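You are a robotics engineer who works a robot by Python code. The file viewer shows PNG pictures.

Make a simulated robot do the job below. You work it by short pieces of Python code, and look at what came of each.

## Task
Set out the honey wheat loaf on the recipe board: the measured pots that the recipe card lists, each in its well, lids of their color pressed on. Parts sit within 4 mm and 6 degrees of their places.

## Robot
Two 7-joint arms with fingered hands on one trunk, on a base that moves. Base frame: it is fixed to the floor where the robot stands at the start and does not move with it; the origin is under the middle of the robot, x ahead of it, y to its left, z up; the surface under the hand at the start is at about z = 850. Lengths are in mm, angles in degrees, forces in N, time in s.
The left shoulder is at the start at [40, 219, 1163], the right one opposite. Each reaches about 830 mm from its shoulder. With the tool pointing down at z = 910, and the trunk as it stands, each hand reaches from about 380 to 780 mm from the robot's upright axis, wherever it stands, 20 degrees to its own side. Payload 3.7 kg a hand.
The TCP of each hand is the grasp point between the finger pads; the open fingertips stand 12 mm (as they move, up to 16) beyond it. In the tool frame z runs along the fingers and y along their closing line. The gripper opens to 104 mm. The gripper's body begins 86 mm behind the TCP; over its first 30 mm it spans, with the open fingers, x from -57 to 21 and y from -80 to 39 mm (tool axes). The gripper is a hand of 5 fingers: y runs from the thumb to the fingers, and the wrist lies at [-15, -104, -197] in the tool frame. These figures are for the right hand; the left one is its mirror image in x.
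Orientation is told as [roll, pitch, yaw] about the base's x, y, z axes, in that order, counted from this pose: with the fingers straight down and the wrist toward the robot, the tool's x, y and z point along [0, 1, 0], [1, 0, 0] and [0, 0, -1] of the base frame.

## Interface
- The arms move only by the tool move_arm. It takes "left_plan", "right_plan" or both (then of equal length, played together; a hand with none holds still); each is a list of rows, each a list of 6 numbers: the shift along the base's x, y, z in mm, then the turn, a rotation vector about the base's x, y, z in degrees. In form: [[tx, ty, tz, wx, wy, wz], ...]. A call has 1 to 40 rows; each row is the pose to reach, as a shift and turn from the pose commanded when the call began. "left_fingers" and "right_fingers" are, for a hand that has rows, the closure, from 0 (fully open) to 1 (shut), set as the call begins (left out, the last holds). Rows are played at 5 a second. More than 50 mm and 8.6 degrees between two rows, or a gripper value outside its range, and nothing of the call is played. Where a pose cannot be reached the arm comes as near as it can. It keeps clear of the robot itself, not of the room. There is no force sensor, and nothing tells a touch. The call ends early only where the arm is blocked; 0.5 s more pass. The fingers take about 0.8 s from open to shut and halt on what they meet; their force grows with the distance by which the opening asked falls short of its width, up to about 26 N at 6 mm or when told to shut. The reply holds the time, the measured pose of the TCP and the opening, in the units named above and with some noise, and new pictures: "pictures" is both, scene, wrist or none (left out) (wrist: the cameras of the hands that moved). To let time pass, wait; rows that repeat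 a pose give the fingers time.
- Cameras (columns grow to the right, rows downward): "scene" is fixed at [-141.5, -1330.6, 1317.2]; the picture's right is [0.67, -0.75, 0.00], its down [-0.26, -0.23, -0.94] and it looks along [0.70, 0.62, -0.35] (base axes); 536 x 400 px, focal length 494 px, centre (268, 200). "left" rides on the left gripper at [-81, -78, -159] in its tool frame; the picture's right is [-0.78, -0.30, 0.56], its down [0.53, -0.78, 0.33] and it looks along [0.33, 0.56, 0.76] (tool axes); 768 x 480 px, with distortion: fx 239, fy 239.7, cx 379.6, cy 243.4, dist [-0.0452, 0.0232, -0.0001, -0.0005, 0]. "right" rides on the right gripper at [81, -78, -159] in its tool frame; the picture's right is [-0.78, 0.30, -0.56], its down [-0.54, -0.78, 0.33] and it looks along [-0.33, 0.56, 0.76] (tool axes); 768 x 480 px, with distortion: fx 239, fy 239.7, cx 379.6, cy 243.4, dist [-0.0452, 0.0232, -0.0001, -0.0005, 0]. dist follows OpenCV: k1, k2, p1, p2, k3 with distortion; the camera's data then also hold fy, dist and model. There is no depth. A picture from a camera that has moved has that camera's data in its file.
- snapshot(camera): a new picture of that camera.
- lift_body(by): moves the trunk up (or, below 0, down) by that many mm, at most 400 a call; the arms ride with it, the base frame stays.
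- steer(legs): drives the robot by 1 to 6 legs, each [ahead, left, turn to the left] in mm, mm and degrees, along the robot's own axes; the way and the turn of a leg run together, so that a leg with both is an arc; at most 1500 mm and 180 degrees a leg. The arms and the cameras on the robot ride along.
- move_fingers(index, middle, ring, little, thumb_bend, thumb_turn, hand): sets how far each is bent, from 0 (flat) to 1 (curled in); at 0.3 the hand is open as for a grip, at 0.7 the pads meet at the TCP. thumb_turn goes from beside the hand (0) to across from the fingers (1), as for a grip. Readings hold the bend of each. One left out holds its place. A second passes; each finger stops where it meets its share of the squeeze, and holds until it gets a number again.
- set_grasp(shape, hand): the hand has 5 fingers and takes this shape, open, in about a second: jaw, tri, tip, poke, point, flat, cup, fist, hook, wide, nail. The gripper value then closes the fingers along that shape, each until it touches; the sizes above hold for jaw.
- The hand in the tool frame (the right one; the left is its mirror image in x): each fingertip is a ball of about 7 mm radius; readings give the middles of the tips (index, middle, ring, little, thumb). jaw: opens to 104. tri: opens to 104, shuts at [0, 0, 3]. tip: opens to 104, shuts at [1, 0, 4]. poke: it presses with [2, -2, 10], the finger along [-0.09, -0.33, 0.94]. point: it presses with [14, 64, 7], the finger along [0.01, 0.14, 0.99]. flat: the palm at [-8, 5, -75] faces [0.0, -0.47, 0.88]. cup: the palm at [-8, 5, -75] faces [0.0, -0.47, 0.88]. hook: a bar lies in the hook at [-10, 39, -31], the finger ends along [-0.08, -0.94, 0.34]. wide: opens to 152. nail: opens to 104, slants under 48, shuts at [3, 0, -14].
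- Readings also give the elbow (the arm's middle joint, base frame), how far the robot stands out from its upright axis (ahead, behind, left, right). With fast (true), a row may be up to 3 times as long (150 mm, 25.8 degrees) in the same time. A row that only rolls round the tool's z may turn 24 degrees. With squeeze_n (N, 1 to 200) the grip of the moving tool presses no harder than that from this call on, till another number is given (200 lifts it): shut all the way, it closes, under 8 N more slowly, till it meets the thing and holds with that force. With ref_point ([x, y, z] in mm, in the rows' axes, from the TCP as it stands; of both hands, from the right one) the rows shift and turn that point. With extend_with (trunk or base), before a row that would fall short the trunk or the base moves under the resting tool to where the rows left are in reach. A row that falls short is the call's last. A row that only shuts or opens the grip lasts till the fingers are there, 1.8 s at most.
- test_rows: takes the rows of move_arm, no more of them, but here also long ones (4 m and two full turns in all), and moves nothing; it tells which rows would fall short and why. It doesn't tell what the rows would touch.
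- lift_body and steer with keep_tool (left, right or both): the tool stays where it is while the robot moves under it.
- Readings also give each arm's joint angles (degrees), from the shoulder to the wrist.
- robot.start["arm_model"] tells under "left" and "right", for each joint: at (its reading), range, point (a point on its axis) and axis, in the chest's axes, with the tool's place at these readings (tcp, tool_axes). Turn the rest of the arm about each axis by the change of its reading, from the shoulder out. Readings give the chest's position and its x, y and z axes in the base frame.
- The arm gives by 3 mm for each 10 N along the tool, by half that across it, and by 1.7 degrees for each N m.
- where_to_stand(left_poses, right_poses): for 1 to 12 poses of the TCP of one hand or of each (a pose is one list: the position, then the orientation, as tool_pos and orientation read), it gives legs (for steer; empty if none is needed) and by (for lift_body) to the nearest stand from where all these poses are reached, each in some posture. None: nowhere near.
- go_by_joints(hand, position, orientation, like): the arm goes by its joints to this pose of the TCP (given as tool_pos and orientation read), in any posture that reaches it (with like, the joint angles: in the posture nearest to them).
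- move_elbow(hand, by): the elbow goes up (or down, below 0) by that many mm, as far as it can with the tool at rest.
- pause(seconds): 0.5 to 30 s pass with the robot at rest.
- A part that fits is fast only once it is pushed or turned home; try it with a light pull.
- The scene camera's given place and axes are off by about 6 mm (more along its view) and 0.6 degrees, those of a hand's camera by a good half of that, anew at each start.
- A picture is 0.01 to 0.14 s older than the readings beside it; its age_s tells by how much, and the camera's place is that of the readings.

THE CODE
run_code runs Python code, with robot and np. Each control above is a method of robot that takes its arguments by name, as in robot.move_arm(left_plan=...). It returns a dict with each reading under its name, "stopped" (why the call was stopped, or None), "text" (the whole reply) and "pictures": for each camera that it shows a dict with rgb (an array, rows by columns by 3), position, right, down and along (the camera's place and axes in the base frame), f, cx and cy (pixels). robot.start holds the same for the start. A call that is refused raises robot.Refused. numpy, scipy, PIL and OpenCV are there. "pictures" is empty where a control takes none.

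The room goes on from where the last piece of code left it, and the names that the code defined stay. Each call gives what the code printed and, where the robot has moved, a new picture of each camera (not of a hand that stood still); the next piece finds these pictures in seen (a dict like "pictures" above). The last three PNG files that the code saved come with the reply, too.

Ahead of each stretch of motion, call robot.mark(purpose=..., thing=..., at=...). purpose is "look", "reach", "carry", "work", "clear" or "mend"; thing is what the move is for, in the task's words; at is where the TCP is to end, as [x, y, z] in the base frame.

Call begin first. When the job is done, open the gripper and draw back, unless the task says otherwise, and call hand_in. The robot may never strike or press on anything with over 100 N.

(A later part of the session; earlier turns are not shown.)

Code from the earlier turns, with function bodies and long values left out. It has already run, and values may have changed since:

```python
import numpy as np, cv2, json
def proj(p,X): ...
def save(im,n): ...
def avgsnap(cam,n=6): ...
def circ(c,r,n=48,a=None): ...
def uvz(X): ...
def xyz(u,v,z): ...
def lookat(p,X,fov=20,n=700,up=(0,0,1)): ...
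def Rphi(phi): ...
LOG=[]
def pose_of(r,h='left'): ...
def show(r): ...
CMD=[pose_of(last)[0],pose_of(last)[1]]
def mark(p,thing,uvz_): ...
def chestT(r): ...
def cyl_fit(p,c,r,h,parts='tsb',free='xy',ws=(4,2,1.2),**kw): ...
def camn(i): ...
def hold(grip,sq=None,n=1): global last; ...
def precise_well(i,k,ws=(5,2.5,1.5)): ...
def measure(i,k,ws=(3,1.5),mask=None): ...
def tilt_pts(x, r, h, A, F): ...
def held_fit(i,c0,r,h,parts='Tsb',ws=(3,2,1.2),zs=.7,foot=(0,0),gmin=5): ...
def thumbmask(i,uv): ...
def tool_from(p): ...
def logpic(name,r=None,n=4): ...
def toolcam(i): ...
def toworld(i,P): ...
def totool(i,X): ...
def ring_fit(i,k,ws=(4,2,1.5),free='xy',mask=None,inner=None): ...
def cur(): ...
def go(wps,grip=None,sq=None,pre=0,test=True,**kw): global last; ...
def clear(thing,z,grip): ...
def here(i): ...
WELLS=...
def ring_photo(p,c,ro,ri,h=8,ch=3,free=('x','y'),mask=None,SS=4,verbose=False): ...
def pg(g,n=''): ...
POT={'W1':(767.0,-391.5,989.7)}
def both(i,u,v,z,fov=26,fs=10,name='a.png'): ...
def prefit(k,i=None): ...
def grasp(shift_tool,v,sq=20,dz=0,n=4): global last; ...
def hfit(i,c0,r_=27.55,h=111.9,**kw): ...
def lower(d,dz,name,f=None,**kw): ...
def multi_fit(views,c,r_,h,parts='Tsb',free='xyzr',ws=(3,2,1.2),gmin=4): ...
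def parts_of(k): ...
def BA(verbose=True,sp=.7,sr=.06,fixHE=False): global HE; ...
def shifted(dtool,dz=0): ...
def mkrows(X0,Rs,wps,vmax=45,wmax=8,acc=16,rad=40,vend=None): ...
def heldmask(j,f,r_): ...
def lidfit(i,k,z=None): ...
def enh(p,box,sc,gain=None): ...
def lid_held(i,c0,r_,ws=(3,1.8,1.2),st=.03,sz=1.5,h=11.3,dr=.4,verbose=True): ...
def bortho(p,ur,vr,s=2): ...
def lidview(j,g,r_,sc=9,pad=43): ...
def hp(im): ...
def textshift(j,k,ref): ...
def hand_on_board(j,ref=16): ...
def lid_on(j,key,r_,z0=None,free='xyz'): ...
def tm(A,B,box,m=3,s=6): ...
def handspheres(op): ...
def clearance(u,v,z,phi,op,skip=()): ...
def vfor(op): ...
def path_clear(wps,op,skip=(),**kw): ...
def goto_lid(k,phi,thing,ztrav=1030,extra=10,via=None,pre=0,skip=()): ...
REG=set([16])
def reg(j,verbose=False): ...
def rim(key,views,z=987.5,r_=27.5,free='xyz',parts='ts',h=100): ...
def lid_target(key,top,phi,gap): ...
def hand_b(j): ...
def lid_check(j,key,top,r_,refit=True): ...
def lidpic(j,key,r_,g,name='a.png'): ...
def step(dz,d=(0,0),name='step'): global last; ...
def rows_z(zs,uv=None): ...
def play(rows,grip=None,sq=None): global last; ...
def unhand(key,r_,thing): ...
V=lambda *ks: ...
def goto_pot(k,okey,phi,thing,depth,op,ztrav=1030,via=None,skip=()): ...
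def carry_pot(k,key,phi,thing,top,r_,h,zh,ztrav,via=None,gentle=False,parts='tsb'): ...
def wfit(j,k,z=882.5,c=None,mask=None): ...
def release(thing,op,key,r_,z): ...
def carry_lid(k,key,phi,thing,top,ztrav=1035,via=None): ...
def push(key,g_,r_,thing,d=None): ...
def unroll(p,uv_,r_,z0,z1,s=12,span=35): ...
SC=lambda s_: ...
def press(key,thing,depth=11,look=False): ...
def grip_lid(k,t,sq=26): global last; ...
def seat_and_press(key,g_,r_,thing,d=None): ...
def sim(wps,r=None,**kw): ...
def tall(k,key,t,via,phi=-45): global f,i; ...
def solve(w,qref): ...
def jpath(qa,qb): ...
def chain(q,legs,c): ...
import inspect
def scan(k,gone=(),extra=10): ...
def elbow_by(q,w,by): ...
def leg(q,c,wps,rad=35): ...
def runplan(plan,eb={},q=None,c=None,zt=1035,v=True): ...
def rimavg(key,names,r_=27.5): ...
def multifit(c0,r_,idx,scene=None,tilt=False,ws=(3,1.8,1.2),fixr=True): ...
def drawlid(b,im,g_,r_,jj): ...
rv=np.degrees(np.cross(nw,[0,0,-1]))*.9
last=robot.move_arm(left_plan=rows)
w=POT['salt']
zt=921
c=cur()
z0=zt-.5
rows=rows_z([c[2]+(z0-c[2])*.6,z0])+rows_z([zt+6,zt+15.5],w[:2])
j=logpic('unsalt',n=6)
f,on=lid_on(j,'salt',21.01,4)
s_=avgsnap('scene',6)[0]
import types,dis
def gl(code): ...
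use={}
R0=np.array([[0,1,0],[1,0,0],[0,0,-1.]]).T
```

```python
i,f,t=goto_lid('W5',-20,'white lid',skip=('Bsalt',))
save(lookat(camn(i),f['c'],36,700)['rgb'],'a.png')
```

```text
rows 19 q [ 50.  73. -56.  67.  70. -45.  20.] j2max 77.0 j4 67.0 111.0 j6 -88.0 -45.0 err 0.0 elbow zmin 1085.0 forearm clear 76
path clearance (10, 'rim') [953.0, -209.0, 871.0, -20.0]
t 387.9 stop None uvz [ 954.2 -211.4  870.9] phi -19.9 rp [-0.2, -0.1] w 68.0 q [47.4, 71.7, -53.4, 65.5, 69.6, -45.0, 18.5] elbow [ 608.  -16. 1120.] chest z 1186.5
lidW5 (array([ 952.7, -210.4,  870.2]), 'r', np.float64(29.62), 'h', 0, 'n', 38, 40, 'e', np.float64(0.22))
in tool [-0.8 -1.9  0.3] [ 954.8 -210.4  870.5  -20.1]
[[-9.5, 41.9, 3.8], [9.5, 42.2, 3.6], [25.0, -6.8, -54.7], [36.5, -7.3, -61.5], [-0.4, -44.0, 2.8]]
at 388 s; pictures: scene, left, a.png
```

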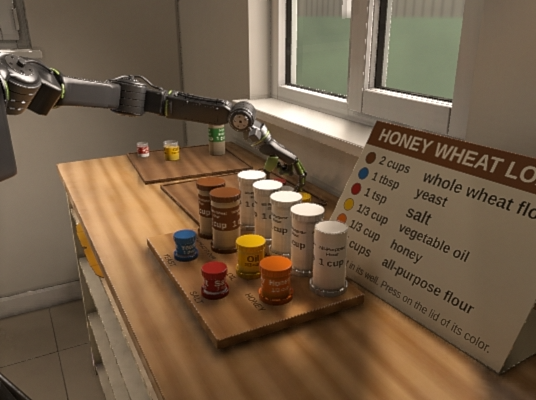

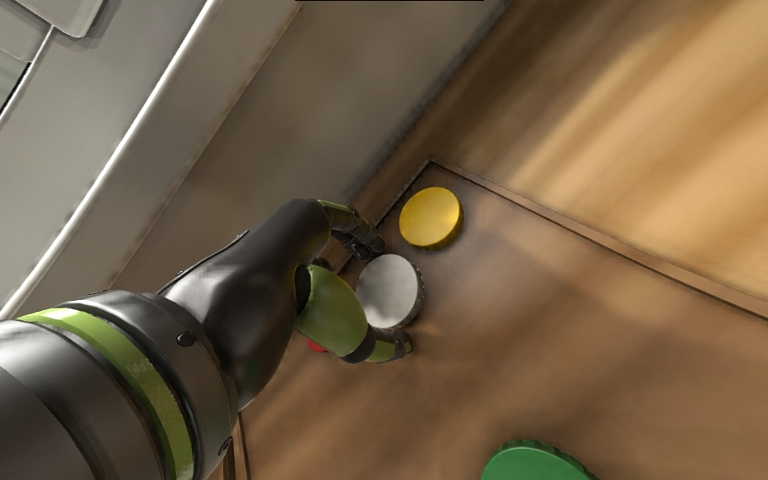

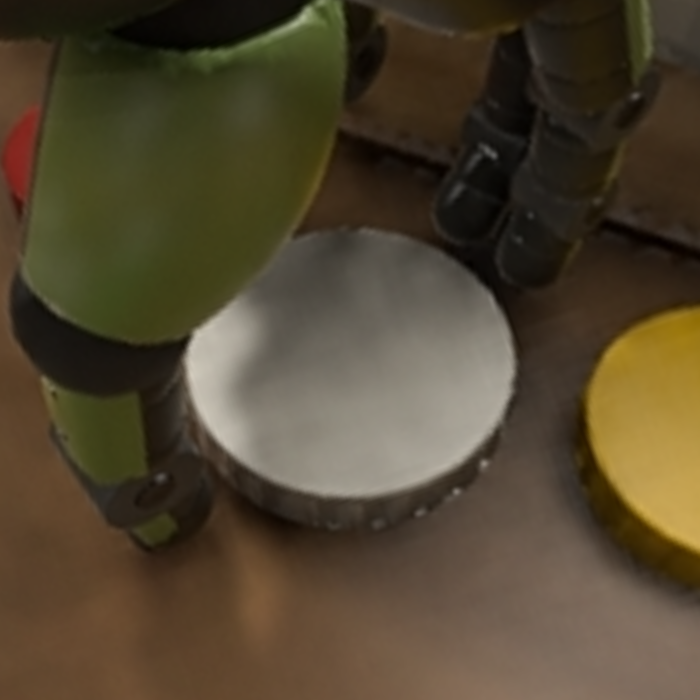

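```python
POT['W5']=(765.7,-692.7,987)
ig,g=grip_lid('W5',t)
j,g=carry_lid('W5','W5',-48,'white lid',g['top'],via=[(795,-480,1035,-42)])
f_=cyl_fit(camn(j),xyz(*POT['W5']),27.5,100,'s','xy',ws=(3,1.8,1.2),mask=lambda A,F,uv:~thumbmask(j,uv))
if f_: print('side',uvz(f_['c']).round(1),f_['n'],f_['N'])
```

```text
t 389.2 stop None uvz [ 951.5 -209.7  871.6] phi -20.0 rp [-0.2, -0.1] w 50.5 q [47.1, 72.1, -53.4, 66.3, 69.4, -44.8, 19.1] elbow [ 603.  -17. 1122.] chest z 1186.5
tips [[-9.2, 34.1, 3.0], [9.1, 34.4, 3.7], [24.5, -6.3, -60.9], [35.7, -8.0, -67.2], [0.1, -34.3, 3.0]]
lid in tool [1.1 0.6 1.6] tilt [ 0. -0.] n 69 73 top [ 952.4 -208.6  870.2] mouth [ 952.4 -208.7  858.9] hand [ 951.4 -209.5  871.8  -20. ]
rows 18 q [ 80.  14. -61.  51.  49. -70.  27.] j2max 76.0 j4 51.0 93.0 j6 -81.0 -47.0 err 0.0 elbow zmin 1123.0 forearm clear 105
path clearance (19, 'BW4') [764.0, -693.0, 1006.0, -48.0]
t 393.7 stop None uvz [ 763.9 -694.6 1006.2] phi -47.9 rp [0.2, 0.1] w 52.8 q [79.2, 14.3, -59.0, 51.6, 47.5, -71.3, 26.3] elbow [ 607. -337. 1140.] chest z 1188.2
lid in tool [ 1.8 -0.3  1.7] tilt [-0.1 -0.3] n 72 79 top [ 765.9 -692.2 1005.4] mouth [ 765.8 -692.1  994.1] hand [ 765.2 -694.3 1007.2  -47.9]
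registered True hand [ 764.7 -693.6 1007.1] cmd [ 764.5 -693.  1006.1] lid-pot [ 0.2  0.5 18.4]
[[-8.6, 33.1, 4.0], [9.1, 34.4, 3.7], [25.3, -5.7, -65.3], [36.7, -5.6, -69.6], [-0.3, -35.3, 2.6]]
side [ 764.5 -692.5  987. ] 14 18
at 394 s; pictures: scene, left, b.png, a.png
```

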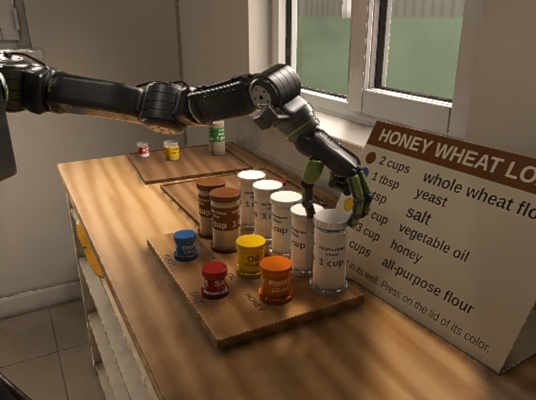

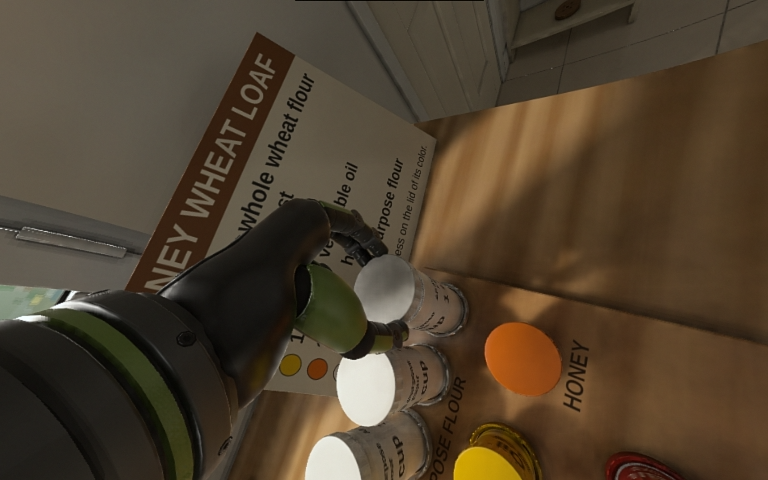

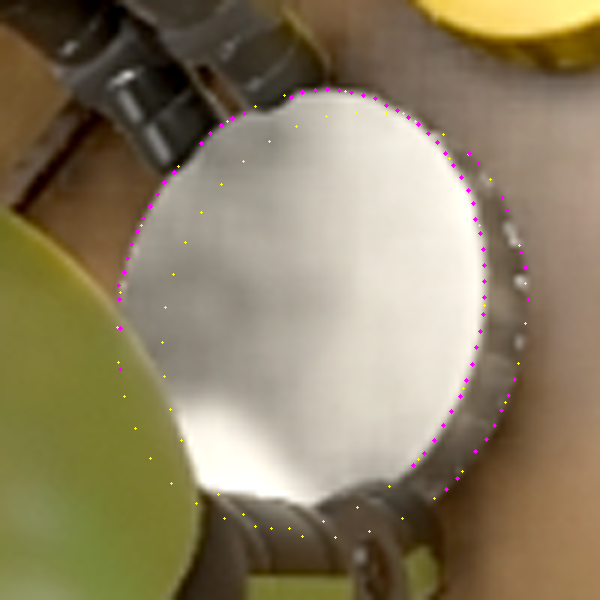

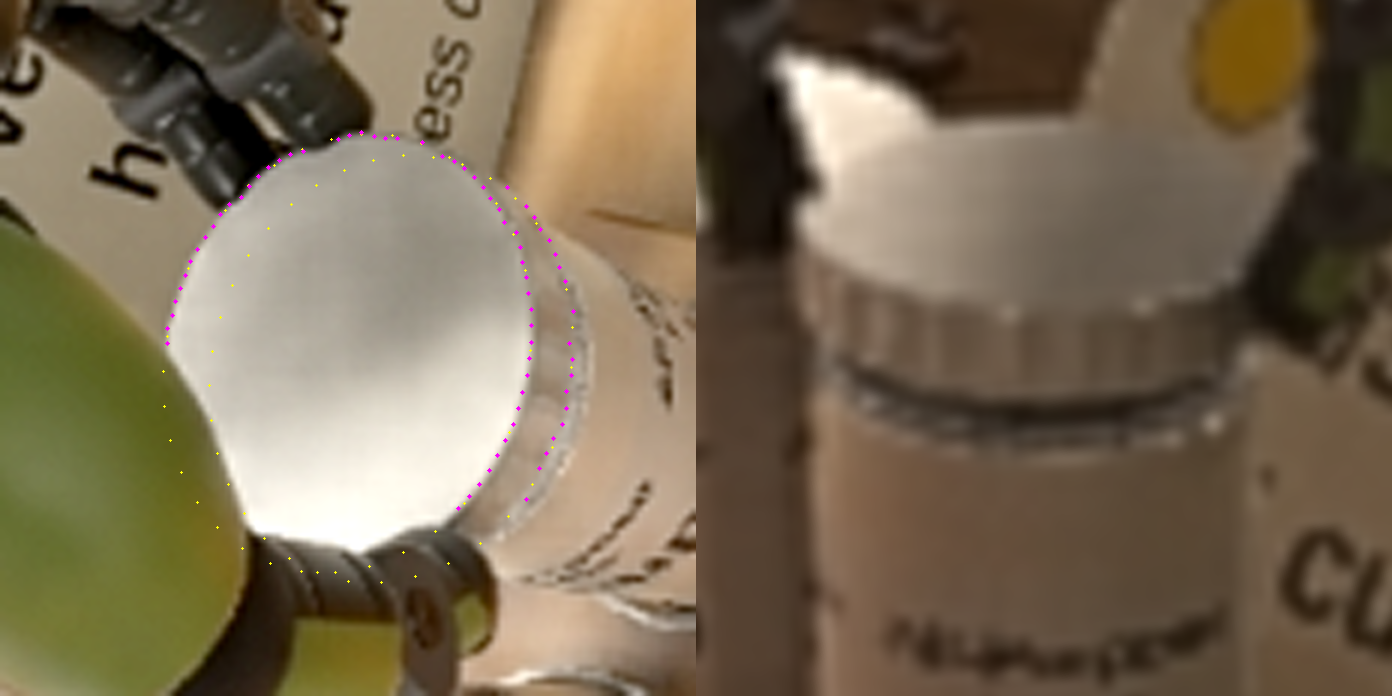

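```python
POT['W5']=(765.3,-692.6,987)
seat_and_press('W5',g,29.62,'white lid',d=np.array([-.6,-.7]))
```

```text
shift [-0.6 -0.7] down 14.4
t 395.5 stop None uvz [ 765.7 -694.9  992.1] phi -47.8 rp [0.0, -0.1] w 52.6 q [78.7, 14.9, -61.6, 51.7, 48.7, -68.9, 27.5] elbow [ 607. -334. 1134.] chest z 1186.3
lid in tool [1.8 0.1 1.7] tilt [-0.5  0.1] n 60 69 top [ 765.7 -692.6  990. ] mouth [ 765.6 -692.7  978.7] hand [ 764.1 -694.4  991.7  -47.9]
give 4.5 lid-pot [ 0.4 -0.   3. ]
t 397.5 stop None uvz [ 765.  -692.2 1007. ] phi -47.8 rp [0.2, 0.3] w 68.6 q [80.0, 15.1, -60.9, 51.9, 49.3, -70.8, 26.8] elbow [ 610. -334. 1143.] chest z 1185.5
W5 lid top free fit [ 765.4 -692.3  990. ] on pot axis [ 765.3 -692.3  990.1] n 84 84 shift [0. 0.]
t 400.2 stop None uvz [ 765.7 -691.8 1002.7] phi -47.9 rp [-0.2, 0.0] w 12.8 q [79.5, 14.8, -60.7, 51.0, 49.1, -69.7, 26.4] elbow [ 608. -333. 1139.] chest z 1186.0
pressed at [ 765.2 -691.9 1002.6] tips [-9.5, 11.1, 2.4] [0.1, -11.9, 2.0] force ~ 39 N; touch - rim 6.3
t 401.5 stop None uvz [ 767.  -693.  1015.6] phi -47.8 rp [0.0, 0.3] w 7.0 q [80.9, 14.7, -60.1, 51.3, 49.3, -71.7, 26.2] elbow [ 606. -333. 1146.] chest z 1186.7
at 401 s; pictures: scene, left, a.png, b.png
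```

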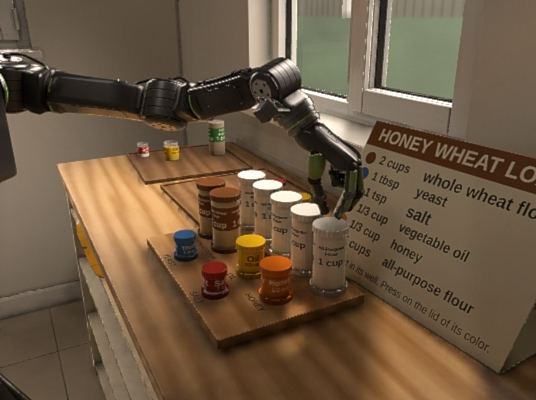

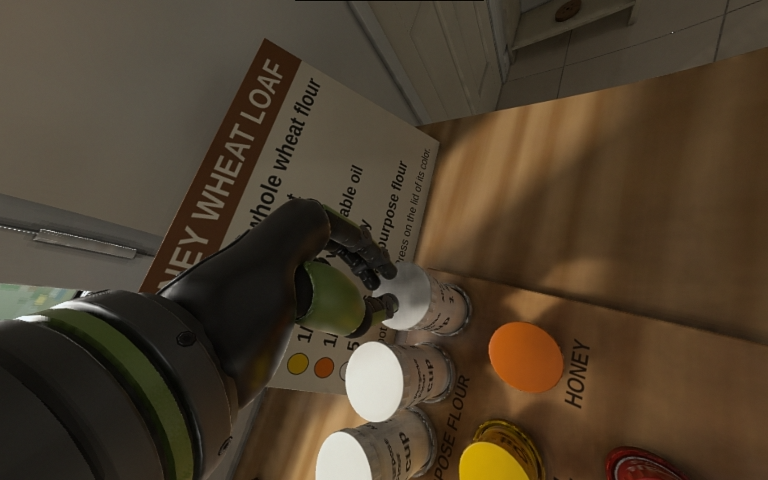

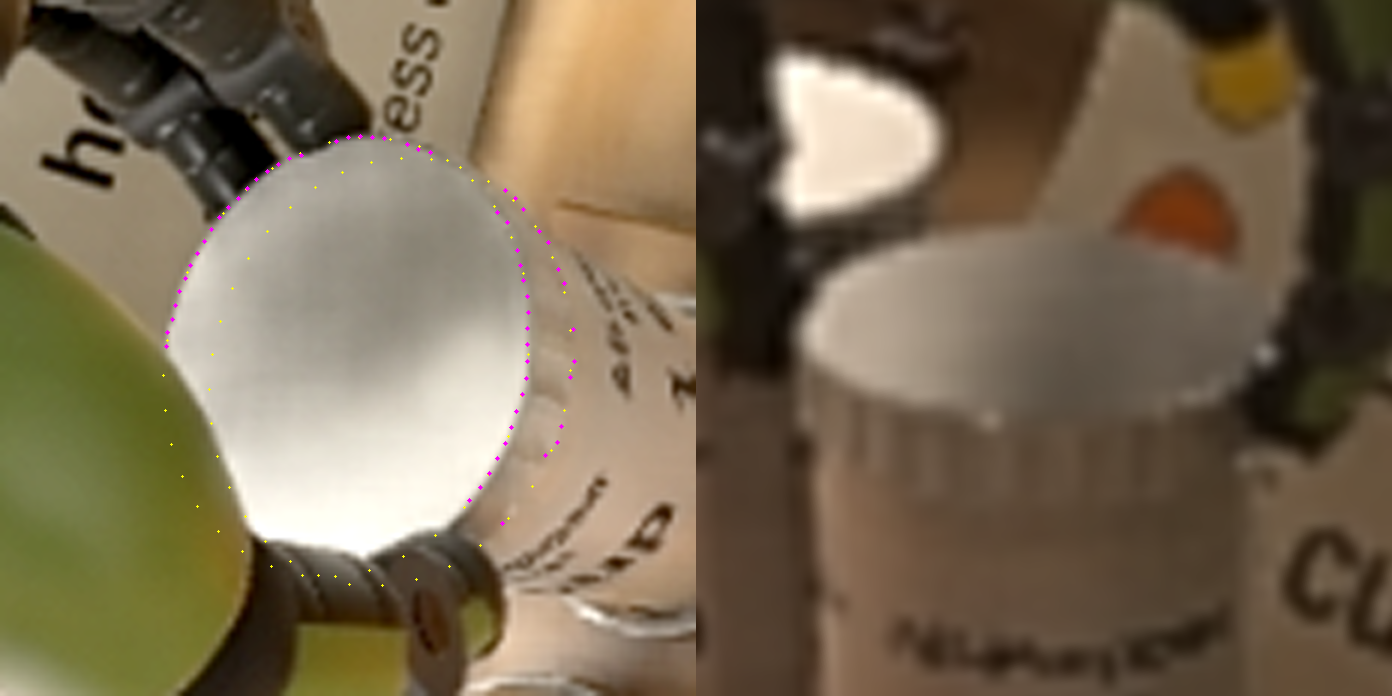

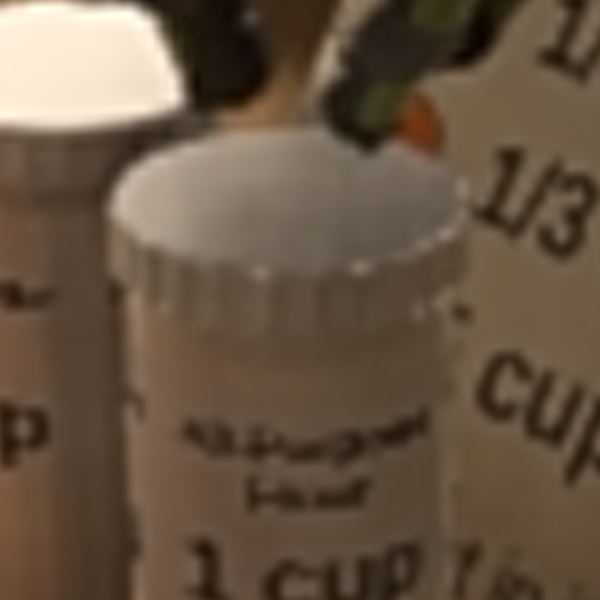

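```python
c=cur(); end=(690,-330,1120,-45); mark('clear','white lid',end[:3])
wps=[(c[0],c[1],1075,c[3]),end]
sim(wps,rad=45); cl=path_clear(wps,104,('BW5',),rad=45); assert cl>=8
go(wps,rad=45,grip=0.0,sq=200); jf=logpic('final',n=8); print(reg(jf))
scf=avgsnap('scene',12)[0]
save(lookat(SC(scf),xyz(680,-540,925),27,1100)['rgb'],'a.png')
save(lookat(camn(jf),xyz(680,-540,900),60,1000)['rgb'],'b.png')
```

```text
rows 12 q [ 68.  81. -38. 124.  81. -89.  37.] j2max 81.0 j4 51.0 124.0 j6 -94.0 -73.0 err 0.0 elbow zmin 1148.0 forearm clear 116
path clearance (52, 'BW4') [765.0, -689.0, 1051.0, -48.0]
t 404.8 stop None uvz [ 690.  -327.6 1119.7] phi -45.3 rp [0.0, -0.1] w 97.5 q [68.0, 81.3, -37.9, 123.7, 81.4, -87.7, 36.6] elbow [ 594.   14. 1181.] chest z 1188.2
True
at 406 s; pictures: scene, left, a.png, b.png
```

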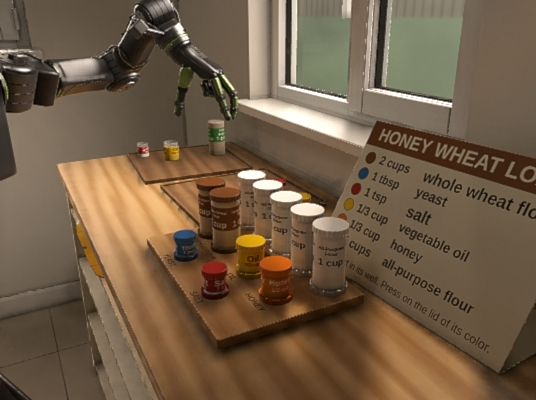

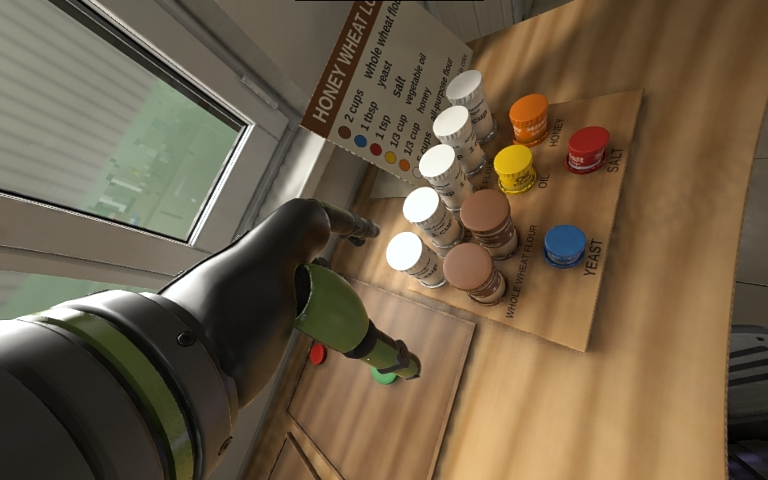

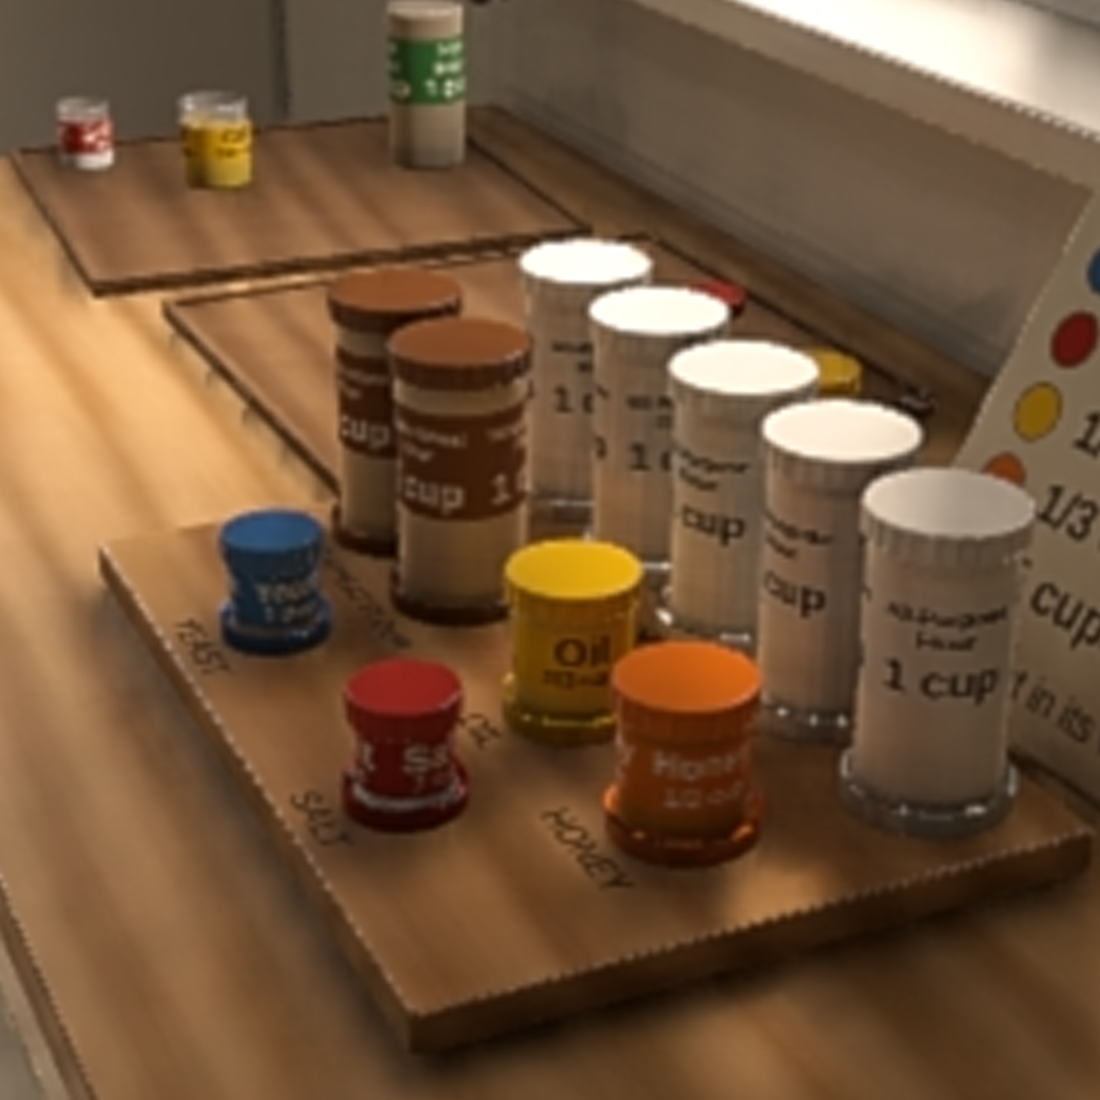

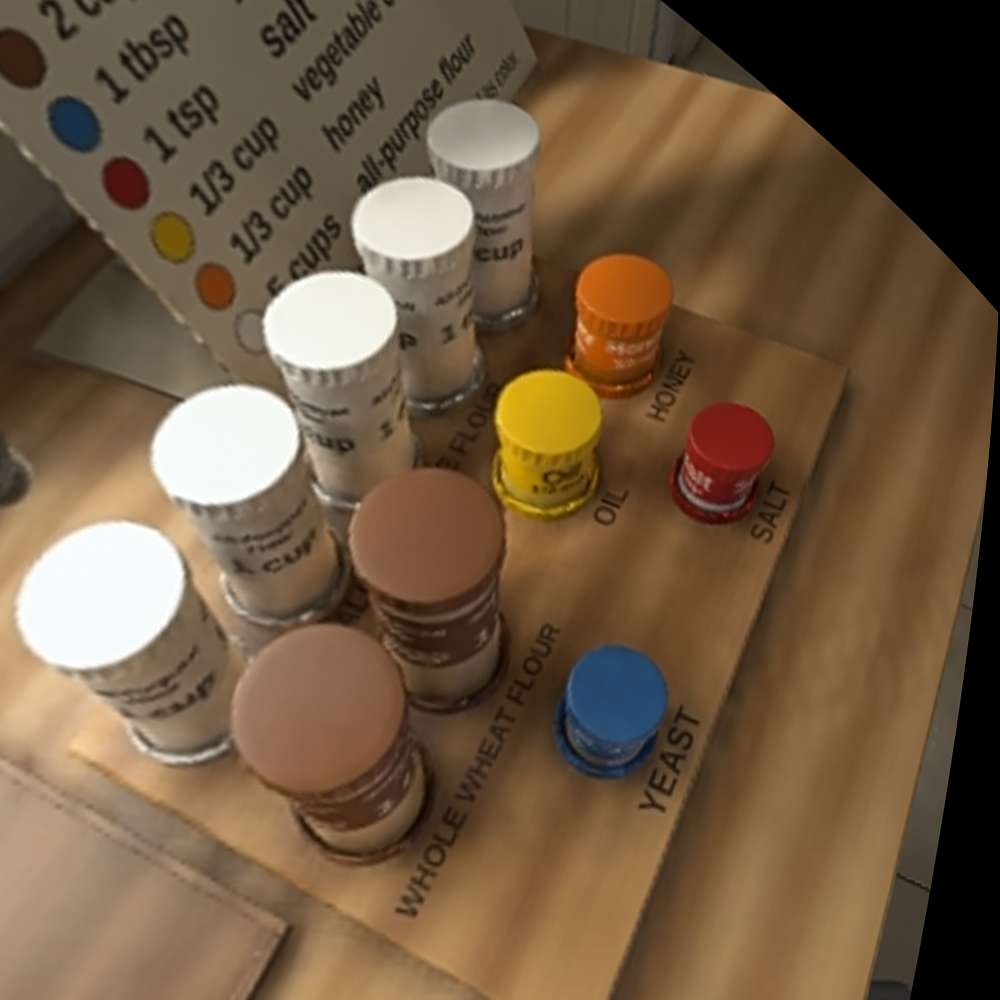

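```python
for key,r_ in (('W1',29.62),('W2',29.62),('W3',29.62),('W4',29.62),('W5',29.62),('Br1',29.62),('Br2',29.62),('oil',26.1),('honey',26.1),('yeast',21.01),('salt',21.01)):
    p_=POT[key]; c_,r2,tl,n1,n2=multifit((p_[0],p_[1],p_[2]+4),r_,[jf],scf,tilt=True,ws=(2,1.5,1.2))
    print(key,'off well',(c_[:2]-WELLS[key]).round(1),'top-rim',round(c_[2]-p_[2],1),'tilt',tl,n1,n2)
```

```text
W1 off well [0.2 0.1] top-rim 4.4 tilt [1.1 1.2] 139 147
W2 off well [-0.2  1.4] top-rim 4.1 tilt [0.8 0.5] 146 147
W3 off well [-0.4 -0.9] top-rim 3.9 tilt [0.2 0.7] 144 146
W4 off well [0.6 0.2] top-rim 3.9 tilt [0.8 0.2] 143 145
W5 off well [0.1 2.1] top-rim 3.7 tilt [0.1 0.3] 145 147
Br1 off well [0.  0.2] top-rim 5.2 tilt [-0.1  3.9] 112 131
Br2 off well [0.6 1.7] top-rim 4.0 tilt [-0.3  1.1] 116 136
oil off well [0.6 1.9] top-rim 2.5 tilt [-0.1  0.8] 142 145
honey off well [-0.9  0.4] top-rim 2.4 tilt [-0.1  0.2] 137 145
yeast off well [ 0.7 -0.2] top-rim 4.1 tilt [-1.2  0.1] 137 141
salt off well [ 0.3 -0.8] top-rim 3.9 tilt [-0.2  0.2] 125 144
at 406 s; pictures: none, as the robot has not moved
```

```python
ii=[n for n,e in enumerate(LOG) if n in REG and e['name'] in ('hovLW1','unW1','hovLW2','unW2','afterW2','hovLBr2','unBr2','pressBr2','final')]
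print(multifit((*POT['Br1'][:2],991),29.62,ii,None,tilt=True))
print(multifit((*POT['Br1'][:2],991),29.62,[jf,[n for n,e in enumerate(LOG) if e['name']=='pressBr2'][0]],None,tilt=True))
b=lookat(SC(scf),xyz(674.5,-420,975),7,900); im=np.ascontiguousarray(np.clip((b['rgb']/255.)**.7*290,0,255).astype(np.uint8))
for key in ('Br1','Br2'):
    for q_ in proj(b,circ(xyz(*POT[key][:2],990.8),29.6,50)): cv2.circle(im,(int(q_[0]),int(q_[1])),1,(0,255,255),-1)
save(im,'a.png')
```

```text
(array([ 675. , -388.2,  990.8]), np.float64(29.5), array([-1., -0.]), np.int64(359), 432)
(array([ 674.8, -388.3,  991.2]), np.float64(29.3), array([-0.7,  0.3]), np.int64(115), 127)
at 406 s; pictures: a.png
```

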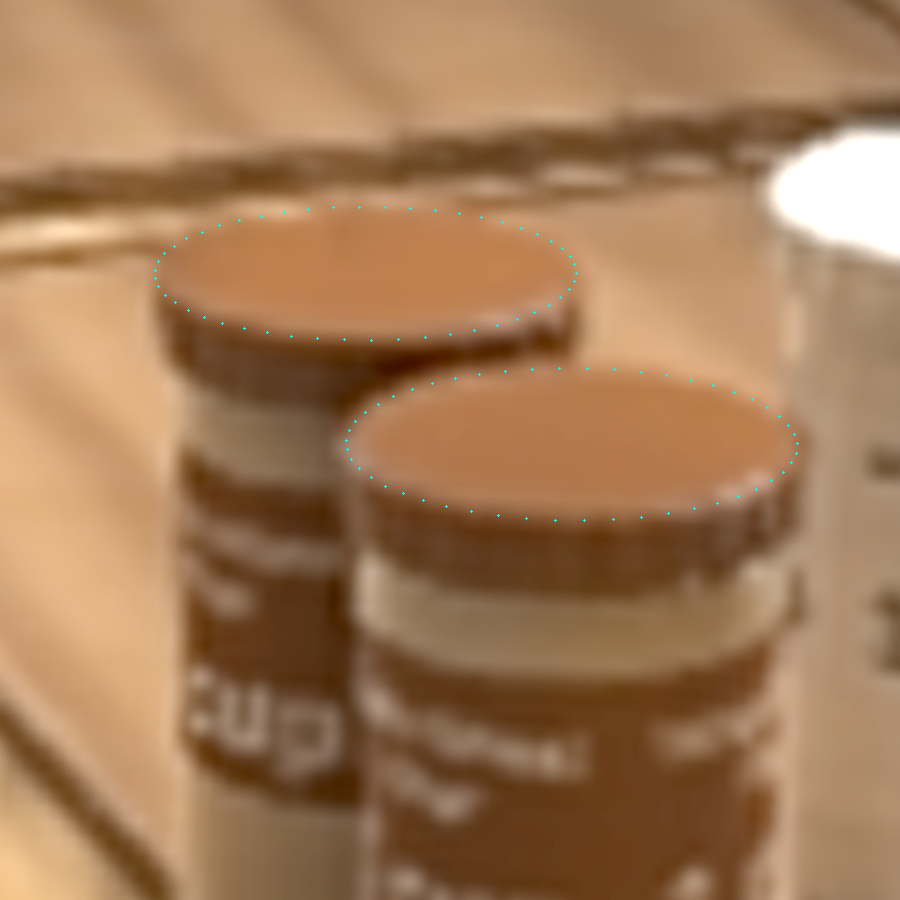

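Request:
hand_in()

```text
Handed in.
```

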